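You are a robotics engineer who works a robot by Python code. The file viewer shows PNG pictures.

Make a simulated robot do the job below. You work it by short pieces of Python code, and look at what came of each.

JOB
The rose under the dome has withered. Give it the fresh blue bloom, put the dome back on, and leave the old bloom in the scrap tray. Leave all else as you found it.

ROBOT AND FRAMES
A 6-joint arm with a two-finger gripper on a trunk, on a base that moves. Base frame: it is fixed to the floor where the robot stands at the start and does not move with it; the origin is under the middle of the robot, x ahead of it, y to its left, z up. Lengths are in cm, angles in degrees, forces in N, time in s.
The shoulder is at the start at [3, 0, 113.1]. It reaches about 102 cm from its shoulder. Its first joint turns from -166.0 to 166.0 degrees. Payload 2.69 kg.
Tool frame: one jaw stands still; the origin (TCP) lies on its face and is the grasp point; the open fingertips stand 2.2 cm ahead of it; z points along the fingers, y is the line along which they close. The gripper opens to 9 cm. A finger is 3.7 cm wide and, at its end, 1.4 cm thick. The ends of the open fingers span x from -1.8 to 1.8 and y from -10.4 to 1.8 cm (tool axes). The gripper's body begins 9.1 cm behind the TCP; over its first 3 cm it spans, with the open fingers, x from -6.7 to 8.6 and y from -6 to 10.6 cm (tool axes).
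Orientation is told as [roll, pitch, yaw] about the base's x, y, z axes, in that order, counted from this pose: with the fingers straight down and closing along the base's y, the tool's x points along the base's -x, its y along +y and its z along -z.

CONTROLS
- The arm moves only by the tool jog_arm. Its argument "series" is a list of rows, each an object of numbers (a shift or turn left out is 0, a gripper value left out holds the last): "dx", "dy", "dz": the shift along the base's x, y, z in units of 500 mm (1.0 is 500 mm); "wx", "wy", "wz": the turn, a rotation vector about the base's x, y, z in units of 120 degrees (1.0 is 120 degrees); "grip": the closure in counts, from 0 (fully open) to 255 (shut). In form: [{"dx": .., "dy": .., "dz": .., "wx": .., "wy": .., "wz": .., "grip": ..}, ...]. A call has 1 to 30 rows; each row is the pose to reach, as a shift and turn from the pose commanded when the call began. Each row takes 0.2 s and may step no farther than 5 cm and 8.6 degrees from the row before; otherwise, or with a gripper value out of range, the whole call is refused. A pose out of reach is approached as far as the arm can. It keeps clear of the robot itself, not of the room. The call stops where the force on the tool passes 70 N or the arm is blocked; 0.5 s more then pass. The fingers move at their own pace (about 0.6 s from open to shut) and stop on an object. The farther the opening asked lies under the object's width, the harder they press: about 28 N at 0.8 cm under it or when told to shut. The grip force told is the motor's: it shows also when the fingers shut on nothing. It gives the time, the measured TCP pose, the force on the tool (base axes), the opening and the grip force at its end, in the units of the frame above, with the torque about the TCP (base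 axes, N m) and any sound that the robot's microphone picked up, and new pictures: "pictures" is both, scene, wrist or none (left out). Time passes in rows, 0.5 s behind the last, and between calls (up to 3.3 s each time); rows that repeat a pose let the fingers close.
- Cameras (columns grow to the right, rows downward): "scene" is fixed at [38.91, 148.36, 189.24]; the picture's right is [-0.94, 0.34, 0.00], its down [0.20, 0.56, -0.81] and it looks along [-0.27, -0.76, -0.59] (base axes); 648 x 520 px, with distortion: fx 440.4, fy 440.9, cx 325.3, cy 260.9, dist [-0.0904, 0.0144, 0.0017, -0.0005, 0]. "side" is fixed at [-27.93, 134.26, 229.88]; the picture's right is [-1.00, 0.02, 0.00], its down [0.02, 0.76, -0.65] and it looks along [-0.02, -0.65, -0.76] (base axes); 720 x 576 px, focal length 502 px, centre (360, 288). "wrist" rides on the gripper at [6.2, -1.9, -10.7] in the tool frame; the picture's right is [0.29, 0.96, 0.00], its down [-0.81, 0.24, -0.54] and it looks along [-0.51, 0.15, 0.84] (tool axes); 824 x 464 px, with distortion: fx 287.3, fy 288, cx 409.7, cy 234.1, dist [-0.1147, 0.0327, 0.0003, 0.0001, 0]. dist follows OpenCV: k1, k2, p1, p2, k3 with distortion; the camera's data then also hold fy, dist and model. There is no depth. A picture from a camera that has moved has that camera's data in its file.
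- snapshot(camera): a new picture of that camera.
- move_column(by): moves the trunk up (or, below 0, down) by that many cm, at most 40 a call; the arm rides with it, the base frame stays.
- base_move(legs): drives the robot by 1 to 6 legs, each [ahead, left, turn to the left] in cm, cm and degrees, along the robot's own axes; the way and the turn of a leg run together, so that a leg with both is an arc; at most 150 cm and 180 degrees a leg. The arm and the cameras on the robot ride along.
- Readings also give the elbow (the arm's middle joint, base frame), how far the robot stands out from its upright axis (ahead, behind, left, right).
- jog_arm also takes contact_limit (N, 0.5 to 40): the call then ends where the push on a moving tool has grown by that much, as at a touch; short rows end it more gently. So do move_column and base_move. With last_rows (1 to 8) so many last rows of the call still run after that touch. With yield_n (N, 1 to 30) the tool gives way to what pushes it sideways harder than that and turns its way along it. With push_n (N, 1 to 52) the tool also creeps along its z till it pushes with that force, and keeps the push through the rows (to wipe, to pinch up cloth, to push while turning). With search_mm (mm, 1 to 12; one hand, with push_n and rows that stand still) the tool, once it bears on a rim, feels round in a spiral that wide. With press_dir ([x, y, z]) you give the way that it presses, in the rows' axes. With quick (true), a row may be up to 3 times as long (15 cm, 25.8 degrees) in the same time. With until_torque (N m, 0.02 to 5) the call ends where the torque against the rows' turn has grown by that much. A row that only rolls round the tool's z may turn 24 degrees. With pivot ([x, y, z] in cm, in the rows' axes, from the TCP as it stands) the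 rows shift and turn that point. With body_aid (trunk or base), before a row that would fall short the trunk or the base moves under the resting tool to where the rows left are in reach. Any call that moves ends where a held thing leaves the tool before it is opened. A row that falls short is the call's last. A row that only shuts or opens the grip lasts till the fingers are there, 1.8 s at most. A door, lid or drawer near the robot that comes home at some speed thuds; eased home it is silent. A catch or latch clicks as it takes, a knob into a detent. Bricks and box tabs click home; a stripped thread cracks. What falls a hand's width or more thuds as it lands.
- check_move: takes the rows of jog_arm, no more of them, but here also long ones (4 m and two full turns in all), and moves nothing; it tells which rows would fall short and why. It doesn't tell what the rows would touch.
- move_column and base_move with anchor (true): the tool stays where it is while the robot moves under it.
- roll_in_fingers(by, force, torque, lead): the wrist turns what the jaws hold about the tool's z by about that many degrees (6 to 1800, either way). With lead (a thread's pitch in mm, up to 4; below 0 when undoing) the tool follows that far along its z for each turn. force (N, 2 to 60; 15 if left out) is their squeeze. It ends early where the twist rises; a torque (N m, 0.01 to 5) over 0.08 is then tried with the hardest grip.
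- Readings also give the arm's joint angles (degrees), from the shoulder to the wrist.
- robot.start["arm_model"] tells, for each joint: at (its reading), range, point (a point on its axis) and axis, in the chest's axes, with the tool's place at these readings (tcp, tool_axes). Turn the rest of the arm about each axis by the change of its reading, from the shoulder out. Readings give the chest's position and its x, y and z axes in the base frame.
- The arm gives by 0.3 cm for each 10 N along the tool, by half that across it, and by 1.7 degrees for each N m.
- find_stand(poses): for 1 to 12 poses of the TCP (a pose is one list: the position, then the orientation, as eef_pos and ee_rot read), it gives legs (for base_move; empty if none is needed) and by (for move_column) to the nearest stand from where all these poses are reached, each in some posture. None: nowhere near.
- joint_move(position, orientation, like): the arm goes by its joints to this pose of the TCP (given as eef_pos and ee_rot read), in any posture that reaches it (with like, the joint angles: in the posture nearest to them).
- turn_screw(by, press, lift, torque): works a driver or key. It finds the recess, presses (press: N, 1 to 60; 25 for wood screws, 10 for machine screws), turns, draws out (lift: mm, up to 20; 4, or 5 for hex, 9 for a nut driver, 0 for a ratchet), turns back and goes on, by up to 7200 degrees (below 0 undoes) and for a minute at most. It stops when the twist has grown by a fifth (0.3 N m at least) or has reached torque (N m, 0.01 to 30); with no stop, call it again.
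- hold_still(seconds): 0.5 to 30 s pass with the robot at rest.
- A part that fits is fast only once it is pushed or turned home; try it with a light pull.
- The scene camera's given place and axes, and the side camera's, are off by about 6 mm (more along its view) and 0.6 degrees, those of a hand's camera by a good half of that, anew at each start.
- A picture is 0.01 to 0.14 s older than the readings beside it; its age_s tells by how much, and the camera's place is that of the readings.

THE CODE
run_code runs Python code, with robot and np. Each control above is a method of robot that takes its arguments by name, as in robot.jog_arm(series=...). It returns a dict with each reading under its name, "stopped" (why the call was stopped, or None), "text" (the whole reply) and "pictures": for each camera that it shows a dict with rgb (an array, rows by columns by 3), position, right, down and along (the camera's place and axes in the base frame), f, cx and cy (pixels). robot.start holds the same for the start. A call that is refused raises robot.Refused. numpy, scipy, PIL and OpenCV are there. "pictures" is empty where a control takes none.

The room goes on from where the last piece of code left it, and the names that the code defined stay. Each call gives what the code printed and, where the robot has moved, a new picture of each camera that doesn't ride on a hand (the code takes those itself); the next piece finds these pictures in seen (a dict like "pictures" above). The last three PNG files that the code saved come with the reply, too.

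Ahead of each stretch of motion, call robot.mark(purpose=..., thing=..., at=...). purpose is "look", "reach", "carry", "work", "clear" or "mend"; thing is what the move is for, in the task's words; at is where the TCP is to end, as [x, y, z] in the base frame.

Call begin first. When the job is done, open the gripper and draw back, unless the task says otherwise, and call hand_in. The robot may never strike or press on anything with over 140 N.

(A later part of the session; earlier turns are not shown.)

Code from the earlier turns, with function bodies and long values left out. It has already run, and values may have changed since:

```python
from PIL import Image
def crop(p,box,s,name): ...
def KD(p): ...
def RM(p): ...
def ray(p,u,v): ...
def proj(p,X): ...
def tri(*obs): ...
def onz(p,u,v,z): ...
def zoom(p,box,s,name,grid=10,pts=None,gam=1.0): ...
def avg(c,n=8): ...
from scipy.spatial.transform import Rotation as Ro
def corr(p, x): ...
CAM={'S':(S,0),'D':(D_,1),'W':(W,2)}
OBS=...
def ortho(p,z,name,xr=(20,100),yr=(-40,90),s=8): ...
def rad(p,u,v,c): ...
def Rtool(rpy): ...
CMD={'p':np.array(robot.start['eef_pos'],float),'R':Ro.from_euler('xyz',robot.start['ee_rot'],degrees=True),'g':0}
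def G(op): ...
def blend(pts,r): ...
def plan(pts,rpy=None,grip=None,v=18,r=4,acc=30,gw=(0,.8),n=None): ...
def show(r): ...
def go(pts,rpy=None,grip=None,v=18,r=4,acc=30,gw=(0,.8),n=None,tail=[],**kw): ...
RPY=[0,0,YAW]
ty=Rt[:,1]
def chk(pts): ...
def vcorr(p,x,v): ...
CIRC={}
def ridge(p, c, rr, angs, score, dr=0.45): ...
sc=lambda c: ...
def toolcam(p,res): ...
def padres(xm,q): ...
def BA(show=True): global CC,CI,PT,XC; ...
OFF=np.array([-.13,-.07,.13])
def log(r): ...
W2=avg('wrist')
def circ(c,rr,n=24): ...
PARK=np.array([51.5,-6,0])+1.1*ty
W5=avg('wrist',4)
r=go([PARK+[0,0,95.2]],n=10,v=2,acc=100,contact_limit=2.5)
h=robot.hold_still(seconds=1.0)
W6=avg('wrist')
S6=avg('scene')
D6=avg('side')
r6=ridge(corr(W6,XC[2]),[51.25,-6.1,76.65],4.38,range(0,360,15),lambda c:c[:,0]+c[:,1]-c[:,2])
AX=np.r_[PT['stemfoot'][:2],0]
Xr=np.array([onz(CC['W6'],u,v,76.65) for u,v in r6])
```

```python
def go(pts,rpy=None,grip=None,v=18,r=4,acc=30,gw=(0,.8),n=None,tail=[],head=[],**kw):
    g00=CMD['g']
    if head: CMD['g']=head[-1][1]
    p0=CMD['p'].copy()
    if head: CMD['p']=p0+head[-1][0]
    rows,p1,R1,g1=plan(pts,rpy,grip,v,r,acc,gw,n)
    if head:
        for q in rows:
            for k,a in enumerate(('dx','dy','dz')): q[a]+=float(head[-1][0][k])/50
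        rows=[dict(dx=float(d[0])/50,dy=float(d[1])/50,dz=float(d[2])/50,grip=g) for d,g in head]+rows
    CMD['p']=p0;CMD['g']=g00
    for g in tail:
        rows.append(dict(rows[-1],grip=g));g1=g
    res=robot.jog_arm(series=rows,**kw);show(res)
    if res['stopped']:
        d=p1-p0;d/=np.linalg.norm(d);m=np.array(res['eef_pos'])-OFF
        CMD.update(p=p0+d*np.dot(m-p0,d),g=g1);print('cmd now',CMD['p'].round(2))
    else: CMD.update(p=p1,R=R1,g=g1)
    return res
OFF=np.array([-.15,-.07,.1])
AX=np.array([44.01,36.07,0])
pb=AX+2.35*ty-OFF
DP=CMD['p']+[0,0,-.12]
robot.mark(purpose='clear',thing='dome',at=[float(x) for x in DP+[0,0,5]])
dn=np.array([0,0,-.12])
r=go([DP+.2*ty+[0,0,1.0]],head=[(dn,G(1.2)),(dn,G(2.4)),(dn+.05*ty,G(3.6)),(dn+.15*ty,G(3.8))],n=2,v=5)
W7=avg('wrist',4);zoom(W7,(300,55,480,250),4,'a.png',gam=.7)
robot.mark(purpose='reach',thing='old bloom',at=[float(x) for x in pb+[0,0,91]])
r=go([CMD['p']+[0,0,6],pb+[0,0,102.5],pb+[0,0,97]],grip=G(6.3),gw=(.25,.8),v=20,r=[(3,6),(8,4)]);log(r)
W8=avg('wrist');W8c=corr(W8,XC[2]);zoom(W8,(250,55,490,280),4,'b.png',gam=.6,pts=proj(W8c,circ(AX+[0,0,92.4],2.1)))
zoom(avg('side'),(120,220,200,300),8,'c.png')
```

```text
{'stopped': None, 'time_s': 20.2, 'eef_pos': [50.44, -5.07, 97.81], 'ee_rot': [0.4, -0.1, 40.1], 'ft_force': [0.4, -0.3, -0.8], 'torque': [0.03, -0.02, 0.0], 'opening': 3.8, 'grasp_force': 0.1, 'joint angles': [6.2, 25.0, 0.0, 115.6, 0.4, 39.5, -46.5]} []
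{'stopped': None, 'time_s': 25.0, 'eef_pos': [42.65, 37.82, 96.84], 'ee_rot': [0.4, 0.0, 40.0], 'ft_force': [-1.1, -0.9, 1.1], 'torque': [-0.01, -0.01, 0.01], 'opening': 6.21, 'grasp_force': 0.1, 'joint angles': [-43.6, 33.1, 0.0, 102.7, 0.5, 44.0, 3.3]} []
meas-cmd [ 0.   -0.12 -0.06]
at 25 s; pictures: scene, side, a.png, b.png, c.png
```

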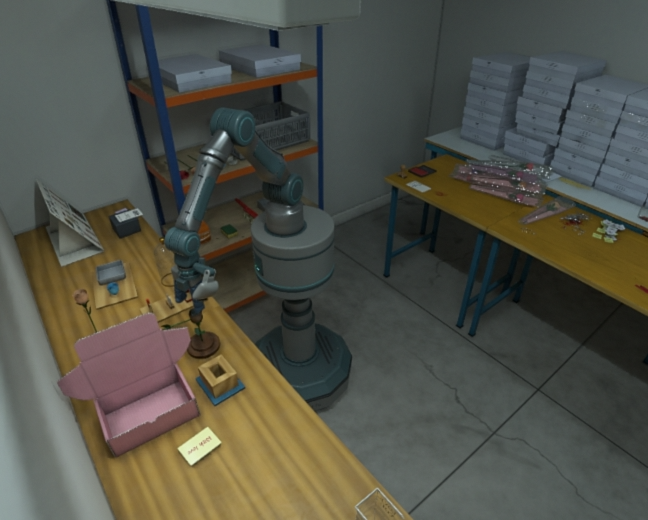

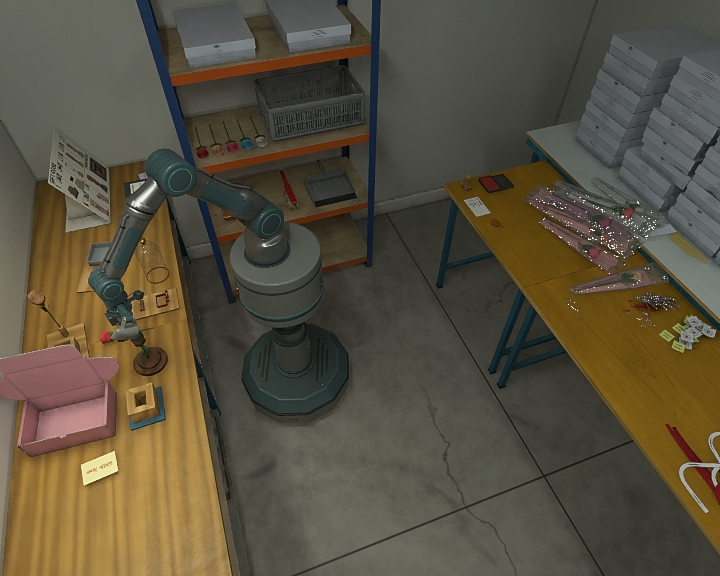

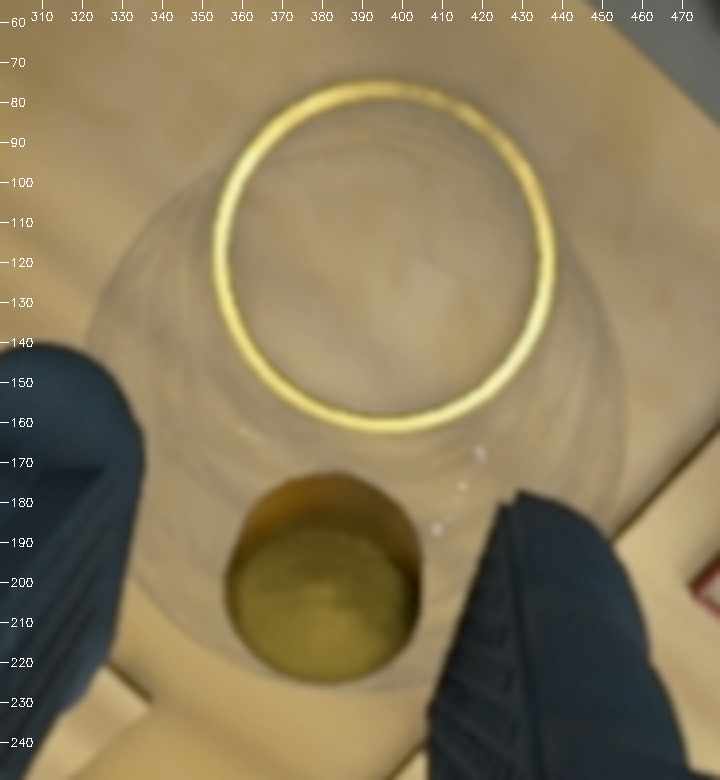

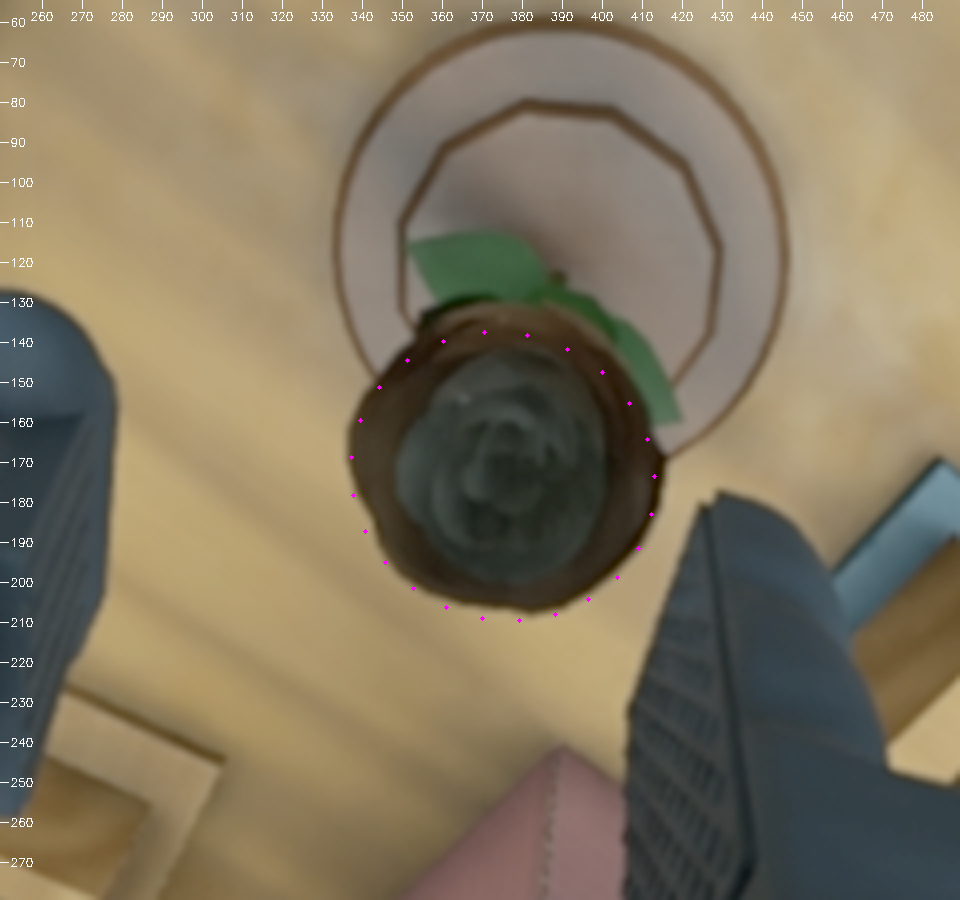

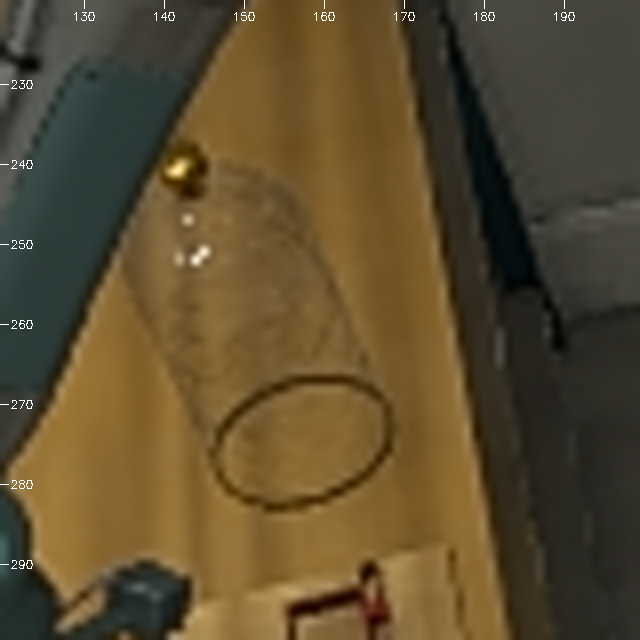

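```python
RPY=[-.25,0.03,40]
pb=AX+2.28*ty-OFF+[0,0,91.0]
r=go([pb],rpy=RPY,grip=G(5.6),v=7,acc=15);log(r)
W9=avg('wrist');zoom(W9,(250,55,490,300),4,'a.png',gam=.6,pts=proj(corr(W9,XC[2]),circ(AX+[0,0,92.4],2.1)))
if not r['stopped'] and np.linalg.norm(r['ft_force'])<3:
    r=go([CMD['p']-0.17*ty],grip=G(4.4),n=2,gw=(0,1),tail=[G(3.55)]*4);log(r)
    W10=avg('wrist');zoom(W10,(250,55,490,300),4,'b.png',gam=.6)
```

```text
{'stopped': None, 'time_s': 27.0, 'eef_pos': [42.48, 38.01, 90.8], 'ee_rot': [0.0, 0.2, 39.8], 'ft_force': [-1.0, 0.3, -0.7], 'torque': [-0.01, 0.02, -0.02], 'opening': 5.56, 'grasp_force': 0.0, 'joint angles': [-43.8, 38.9, 0.0, 103.7, -0.2, 37.4, 4.1]} []
meas-cmd [-0.21  0.12 -0.1 ]
{'stopped': None, 'time_s': 29.1, 'eef_pos': [42.69, 37.81, 91.46], 'ee_rot': [-1.3, -0.2, 40.0], 'ft_force': [-3.3, 1.0, 13.4], 'torque': [-0.48, -0.44, -0.16], 'opening': 4.05, 'grasp_force': 16.6, 'joint angles': [-44.2, 38.6, 0.0, 103.5, -2.1, 37.8, 5.8]} ['heard: pop']
meas-cmd [-0.11  0.05  0.56]
at 29 s; pictures: scene, side, a.png, b.png
```

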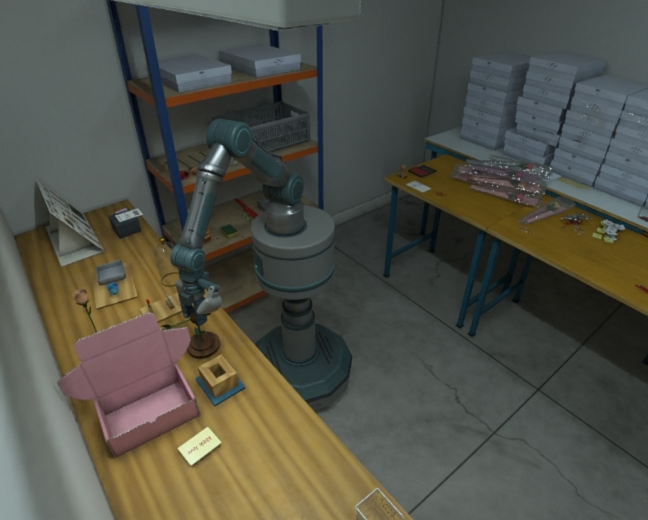

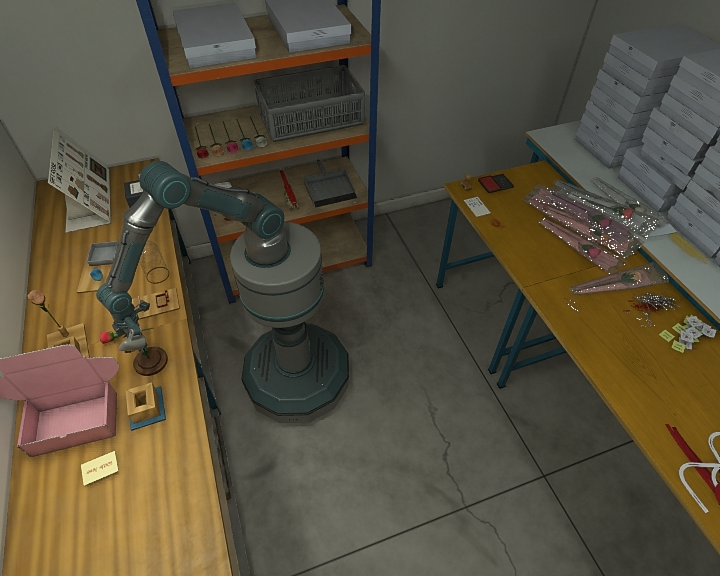

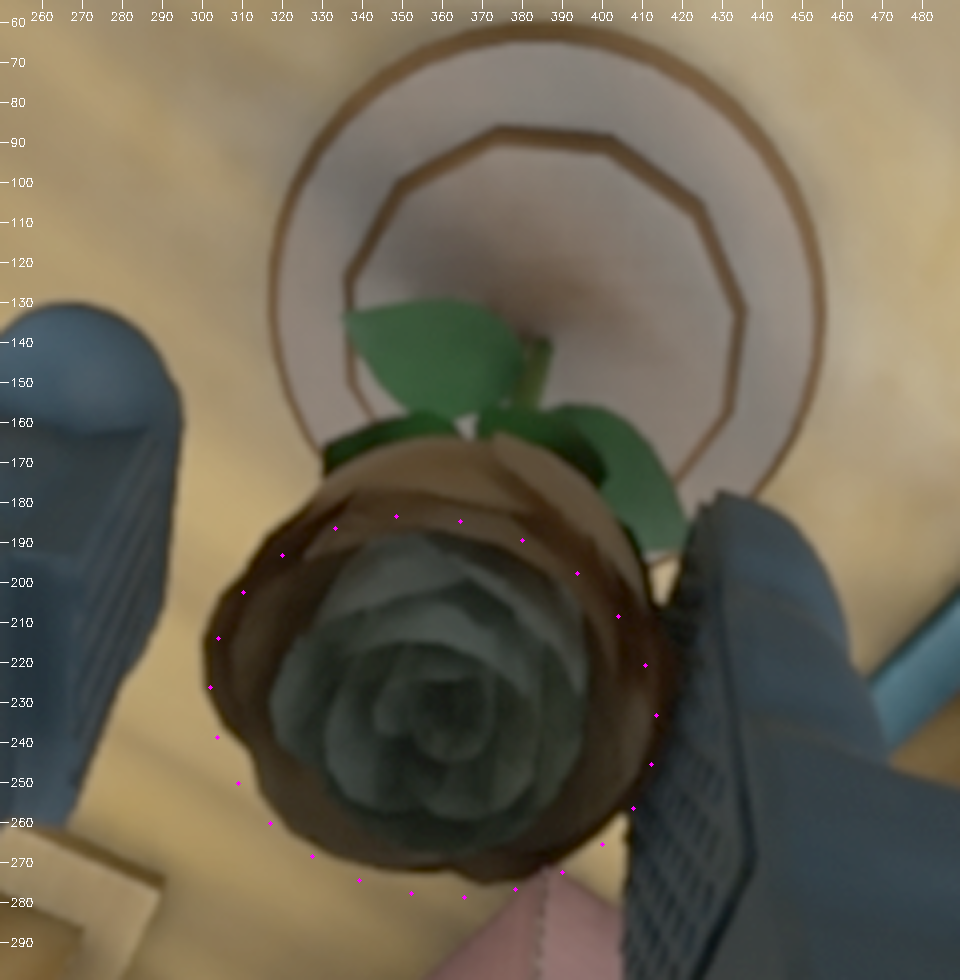

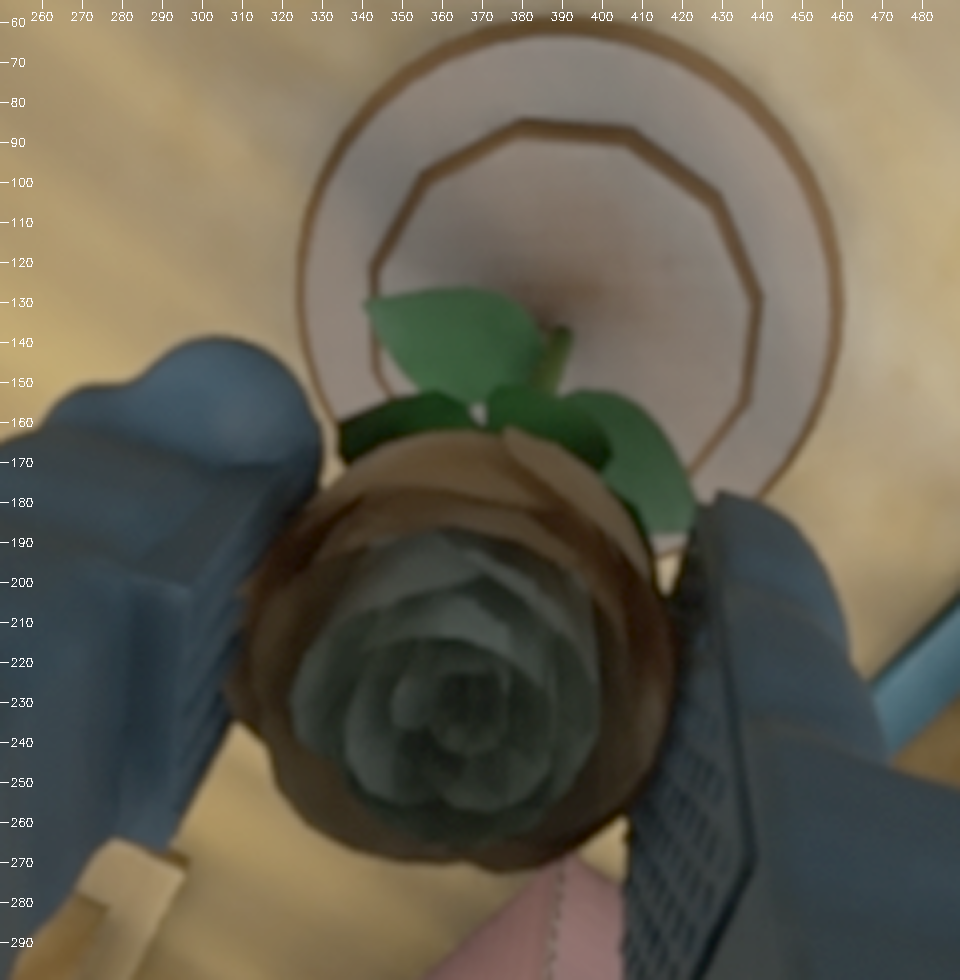

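```python
print(r['text'])
S10=avg('scene');D10=avg('side')
def pair(pa,pb,box,s,name,gam=.7):
    zoom(pa,box,s,'t1.png',gam=gam);zoom(pb,box,s,'t2.png',gam=gam)
    a=np.hstack([np.array(Image.open('t1.png')),np.array(Image.open('t2.png'))]);Image.fromarray(a).save(name)
    import os;os.remove('t1.png');os.remove('t2.png')
pair(S6,S10,(170,290,230,365),11,'a.png');pair(D6,D10,(115,315,175,382),11,'b.png')
pair(W9,W10,(0,0,824,464),1,'c.png')
```

```text
time_s: 29.1
eef_pos: [42.69, 37.81, 91.46]
ee_rot: [-1.3, -0.2, 40.0]
ft_force: [-3.3, 1.0, 13.4]
mean force: [-3.78, 1.32, 11.9]
torque: [-0.48, -0.44, -0.16]
opening: 4.05
grasp_force: 16.6
joint angles: [-44.2, 38.6, 0.0, 103.5, -2.1, 37.8, 5.8]
elbow: [23.71, 19.86, 142.39]
joints allow a turn about the tool's z of: [170.0, -170.0]
trunk travel left (down, up): [-20.0, 34.0]
robot x, y, heading: [-0.09, 0.03, 0.1]
stands out: [48.5, 27.0, 50.5, 27.0]
chest position: [0.21, 0.32, 113.06]
chest axes: [[1.0, 0.0, -0.0012], [0.0, 1.0, -0.0016], [0.0012, 0.0016, 1.0]]
heard: pop
at 29 s; pictures: a.png, b.png, c.png
```

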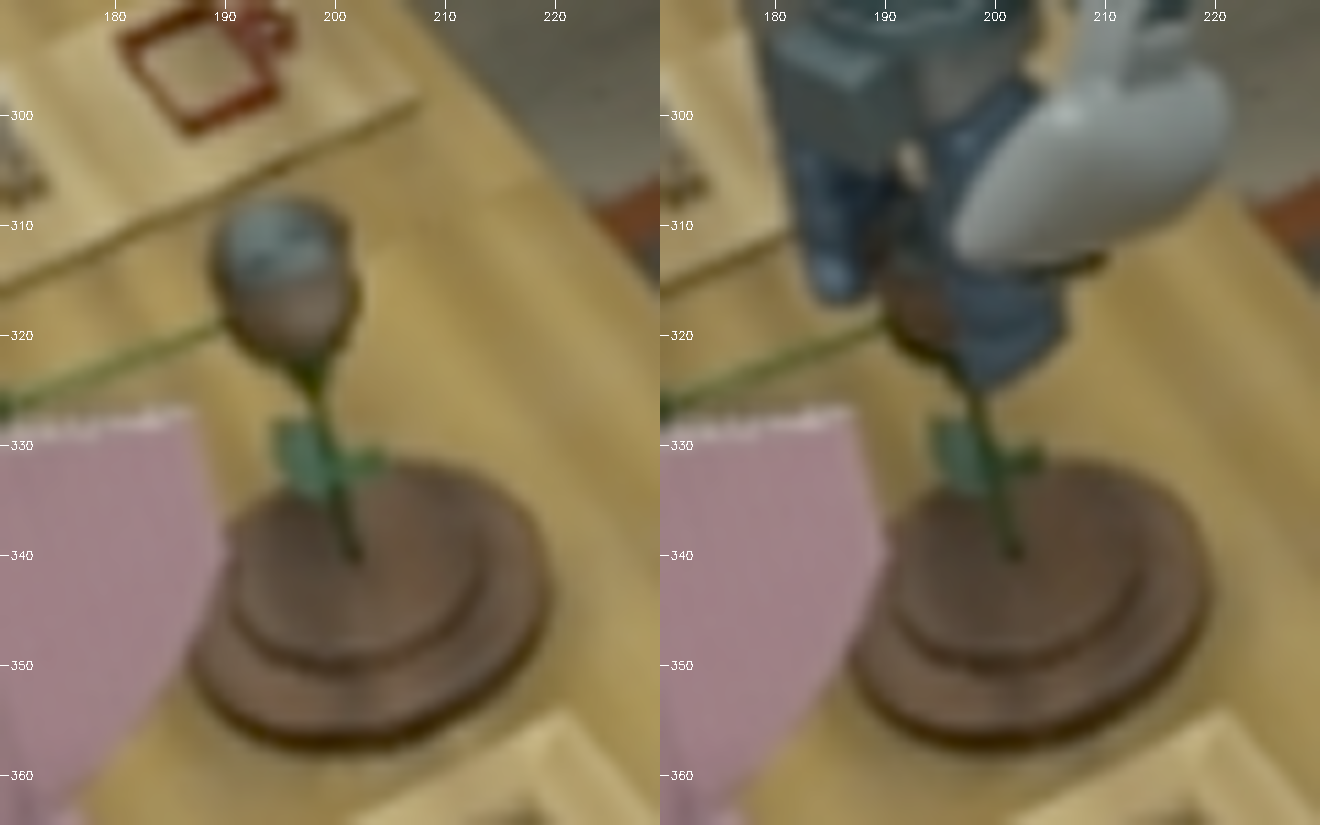

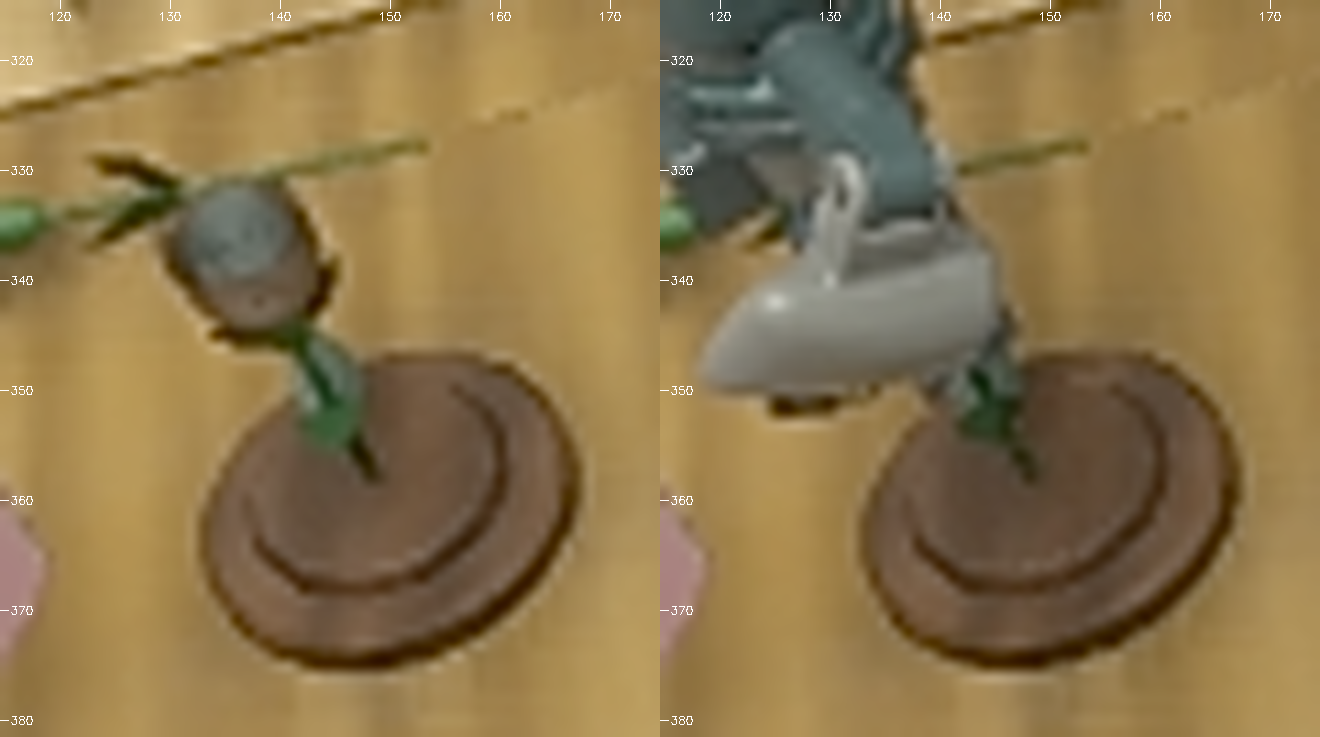

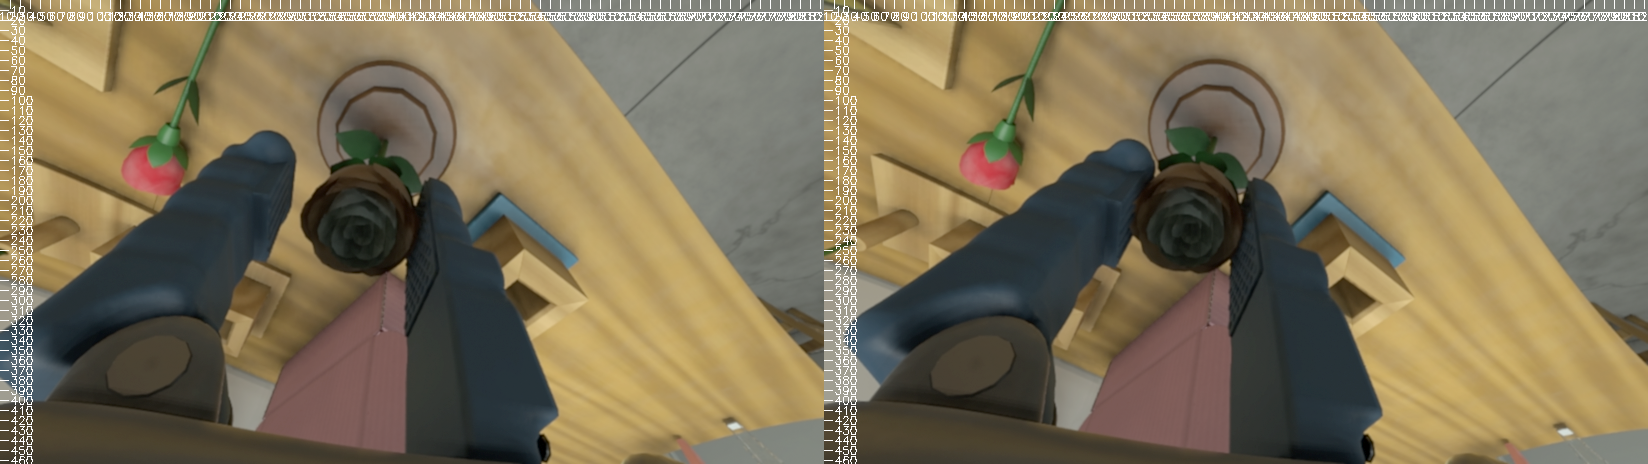

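```python
PB=CMD['p'].copy()
robot.mark(purpose='work',thing='old bloom',at=[float(x) for x in PB+[0,0,4.5]])
r=go([PB+[0,0,1.8]],v=2,acc=10);log(r)
W11=avg('wrist');S11=avg('scene')
pair(W10,W11,(270,50,470,290),4,'a.png',gam=.6);pair(S10,S11,(170,290,230,365),11,'b.png')
```

```text
{'stopped': None, 'time_s': 30.6, 'eef_pos': [42.71, 37.67, 92.66], 'ee_rot': [0.0, -0.2, 40.2], 'ft_force': [-0.3, 0.2, -0.3], 'torque': [0.01, 0.0, 0.01], 'opening': 4.05, 'grasp_force': 17.2, 'joint angles': [-43.6, 37.0, 0.0, 103.8, -0.1, 39.0, 3.5]} []
meas-cmd [-0.09 -0.09 -0.04]
at 31 s; pictures: scene, side, a.png, b.png
```

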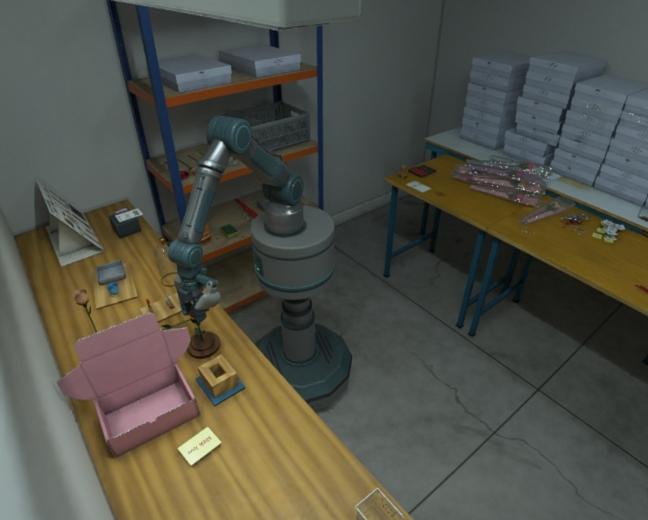

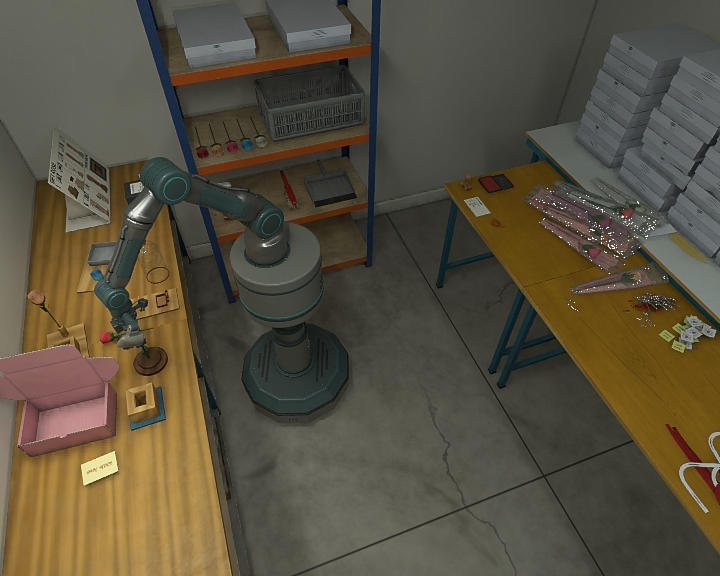

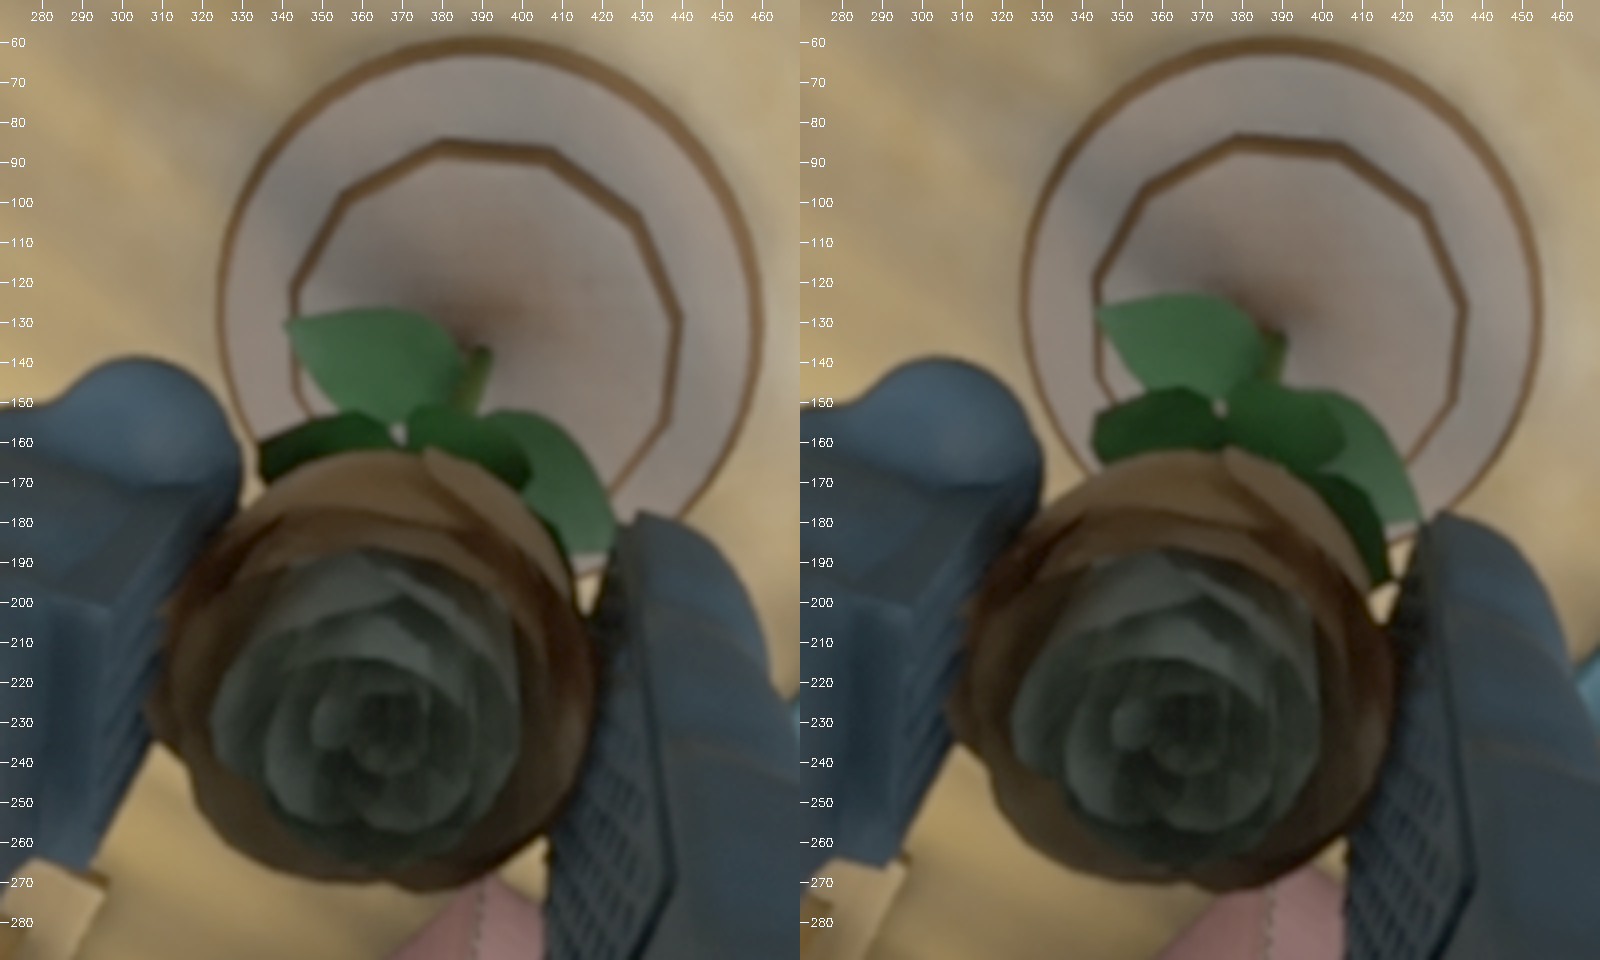

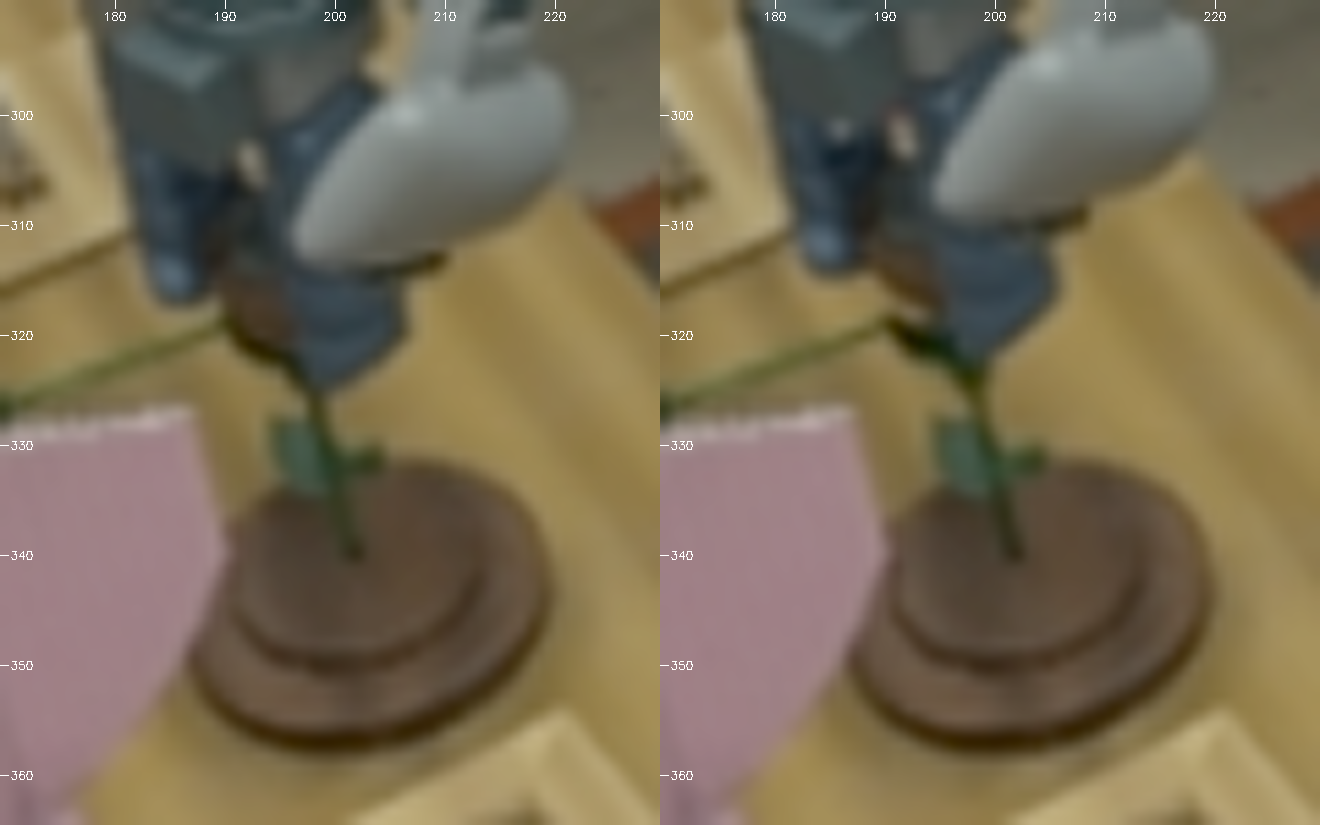

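```python
RPY2=[-.25,0.0,50];ty2=Rtool([0,0,50])[:,1]
TR=np.mean([PT['tray%d'%i] for i in(1,2,3,4)],0);print(TR)
pt=np.r_[TR[:2],0]+2.45*ty2-OFF
robot.mark(purpose='carry',thing='old bloom',at=[float(x) for x in pt+[0,0,80.3]])
r=go([PB+[0,0,8]],v=10,acc=20);log(r)
W12=avg('wrist');zoom(W12,(310,60,460,210),6,'a.png',gam=.6)
r=go([np.array([66,12,99.]),pt+[0,0,95],pt+[0,0,84]],rpy=RPY2,v=22,r=[(12,12),(10,7)]);log(r)
W13=avg('wrist');zoom(W13,(0,0,824,464),2,'b.png',grid=50,gam=.7)
S13=avg('scene');D13=avg('side');zoom(S13,(175,300,225,360),14,'c.png',gam=.7)
```

```text
[ 76.27954492 -17.01694406  79.72874378]
{'stopped': None, 'time_s': 32.1, 'eef_pos': [42.61, 37.78, 98.77], 'ee_rot': [0.0, -0.2, 40.2], 'ft_force': [0.2, 0.1, 0.3], 'torque': [0.01, -0.01, 0.01], 'opening': 4.05, 'grasp_force': 16.5, 'joint angles': [-43.6, 31.2, 0.0, 102.3, 0.0, 46.2, 3.5]} []
meas-cmd [-0.19  0.02 -0.13]
{'stopped': None, 'time_s': 37.1, 'eef_pos': [74.39, -15.44, 83.96], 'ee_rot': [-0.1, -0.1, 50.2], 'ft_force': [-1.0, 0.2, -0.2], 'torque': [0.0, 0.0, 0.01], 'opening': 4.05, 'grasp_force': 16.5, 'joint angles': [12.2, 67.5, 0.0, 55.4, 0.1, 56.7, -62.4]} []
meas-cmd [-0.16 -0.07  0.06]
at 37 s; pictures: scene, side, a.png, b.png, c.png
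```

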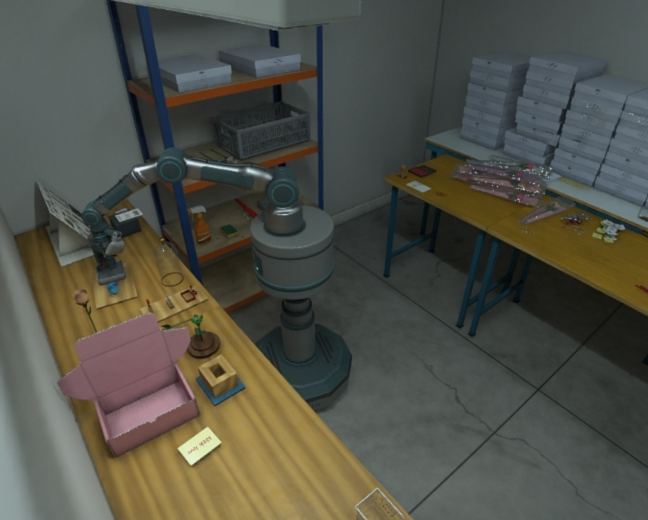

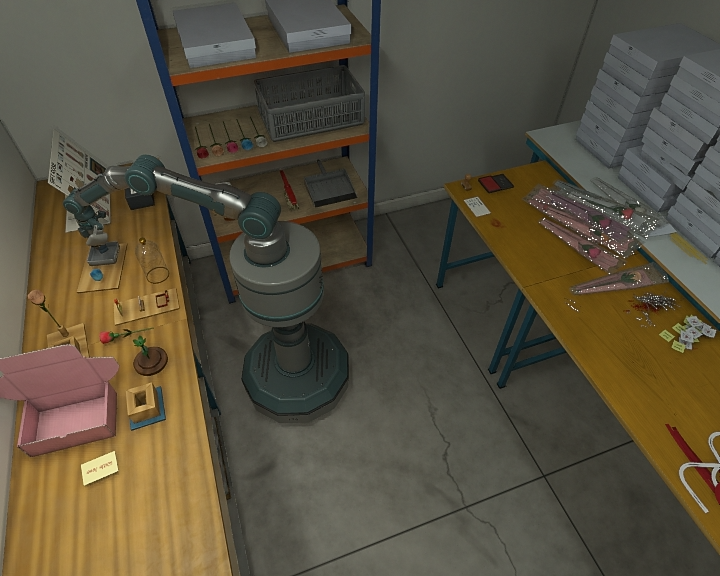

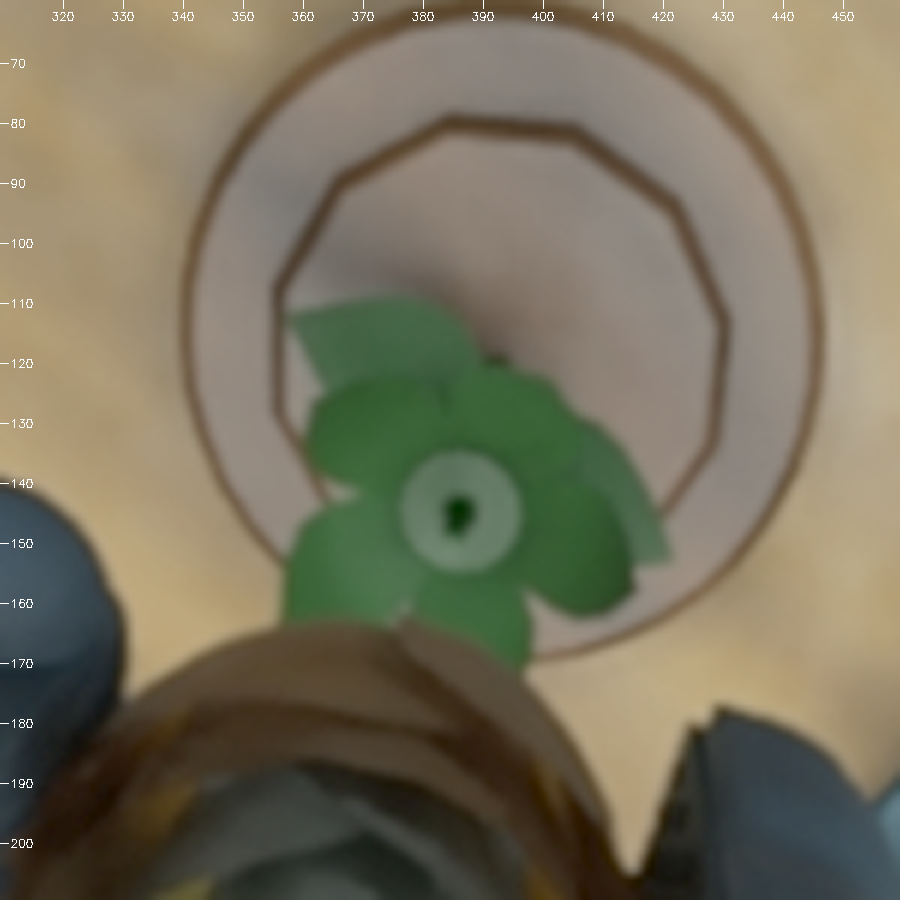

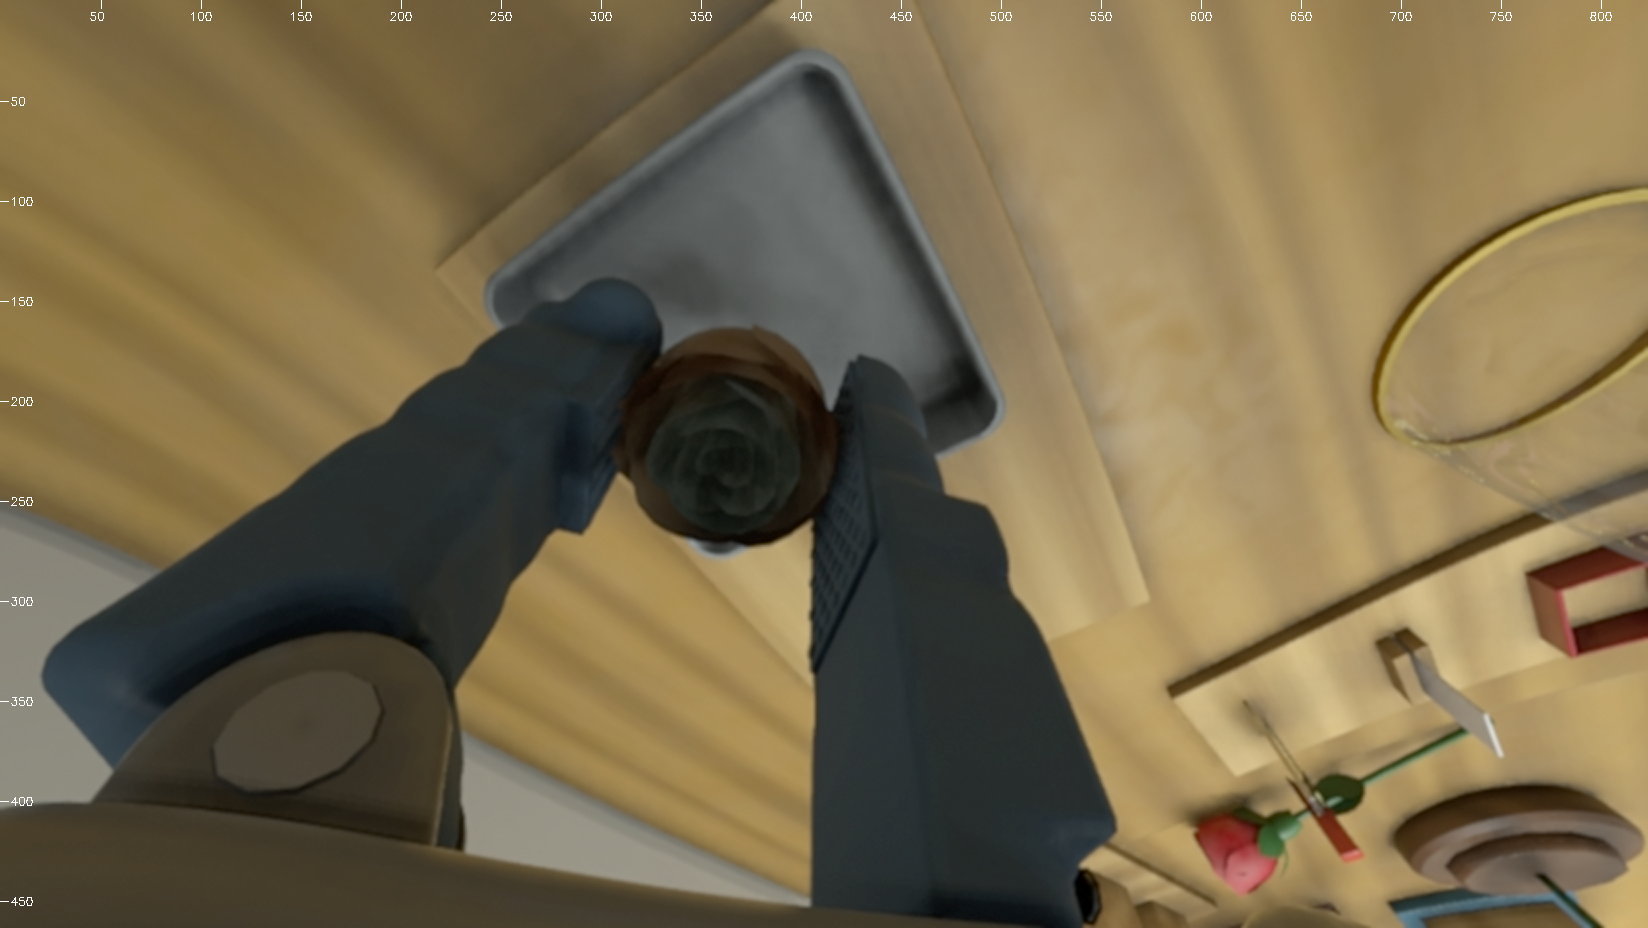

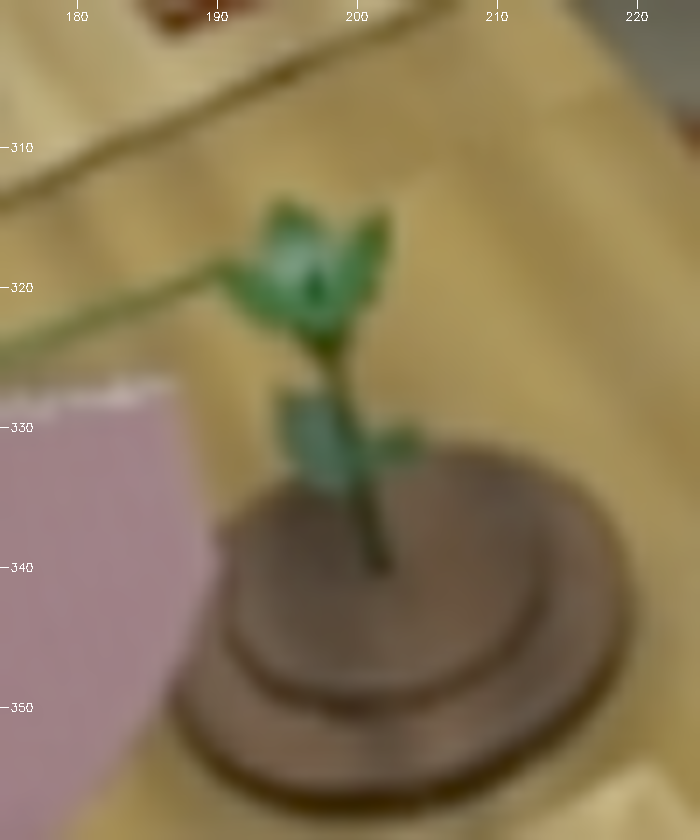

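```python
W13c=corr(W13,XC[2])
cs=np.array([onz(W13c,*uv,79.75) for uv in [(404,26),(243,149),(358,277),(500,205)]]);print(cs,cs.mean(0))
r=go([pt+[0,0,81.2]],v=6,acc=20)
r=go([pt+[0,0,79.3]],n=8,v=2,acc=100,contact_limit=2.0)
W14=avg('wrist',4);zoom(W14,(180,0,560,330),3,'a.png',grid=50,gam=.6)
```

```text
[[ 72.   -22.64  79.75]
 [ 82.02 -21.13  79.75]
 [ 80.48 -10.95  79.75]
 [ 70.35 -12.55  79.75]] [ 76.2125 -16.8175  79.75  ]
{'stopped': None, 'time_s': 38.2, 'eef_pos': [74.4, -15.34, 81.02], 'ee_rot': [-0.1, -0.1, 50.2], 'ft_force': [0.5, 0.5, 0.0], 'torque': [0.03, 0.02, 0.02], 'opening': 4.05, 'grasp_force': 16.2, 'joint angles': [12.2, 70.1, 0.0, 54.6, 0.1, 54.9, -62.4]} []
{'stopped': "stopped in row 6: the force on the tool changed by as much as was asked; the commanded pose now lies on the row's line, as far along as the tool got", 'time_s': 39.9, 'eef_pos': [74.4, -15.37, 80.04], 'ee_rot': [-0.1, -0.2, 50.2], 'ft_force': [0.0, 0.1, 0.9], 'torque': [-0.02, 0.01, -0.01], 'opening': 4.05, 'grasp_force': 16.2, 'joint angles': [12.3, 71.0, 0.0, 54.1, 0.1, 54.4, -62.5]} []
cmd now [ 74.55 -15.37  79.94]
at 40 s; pictures: scene, side, a.png
```

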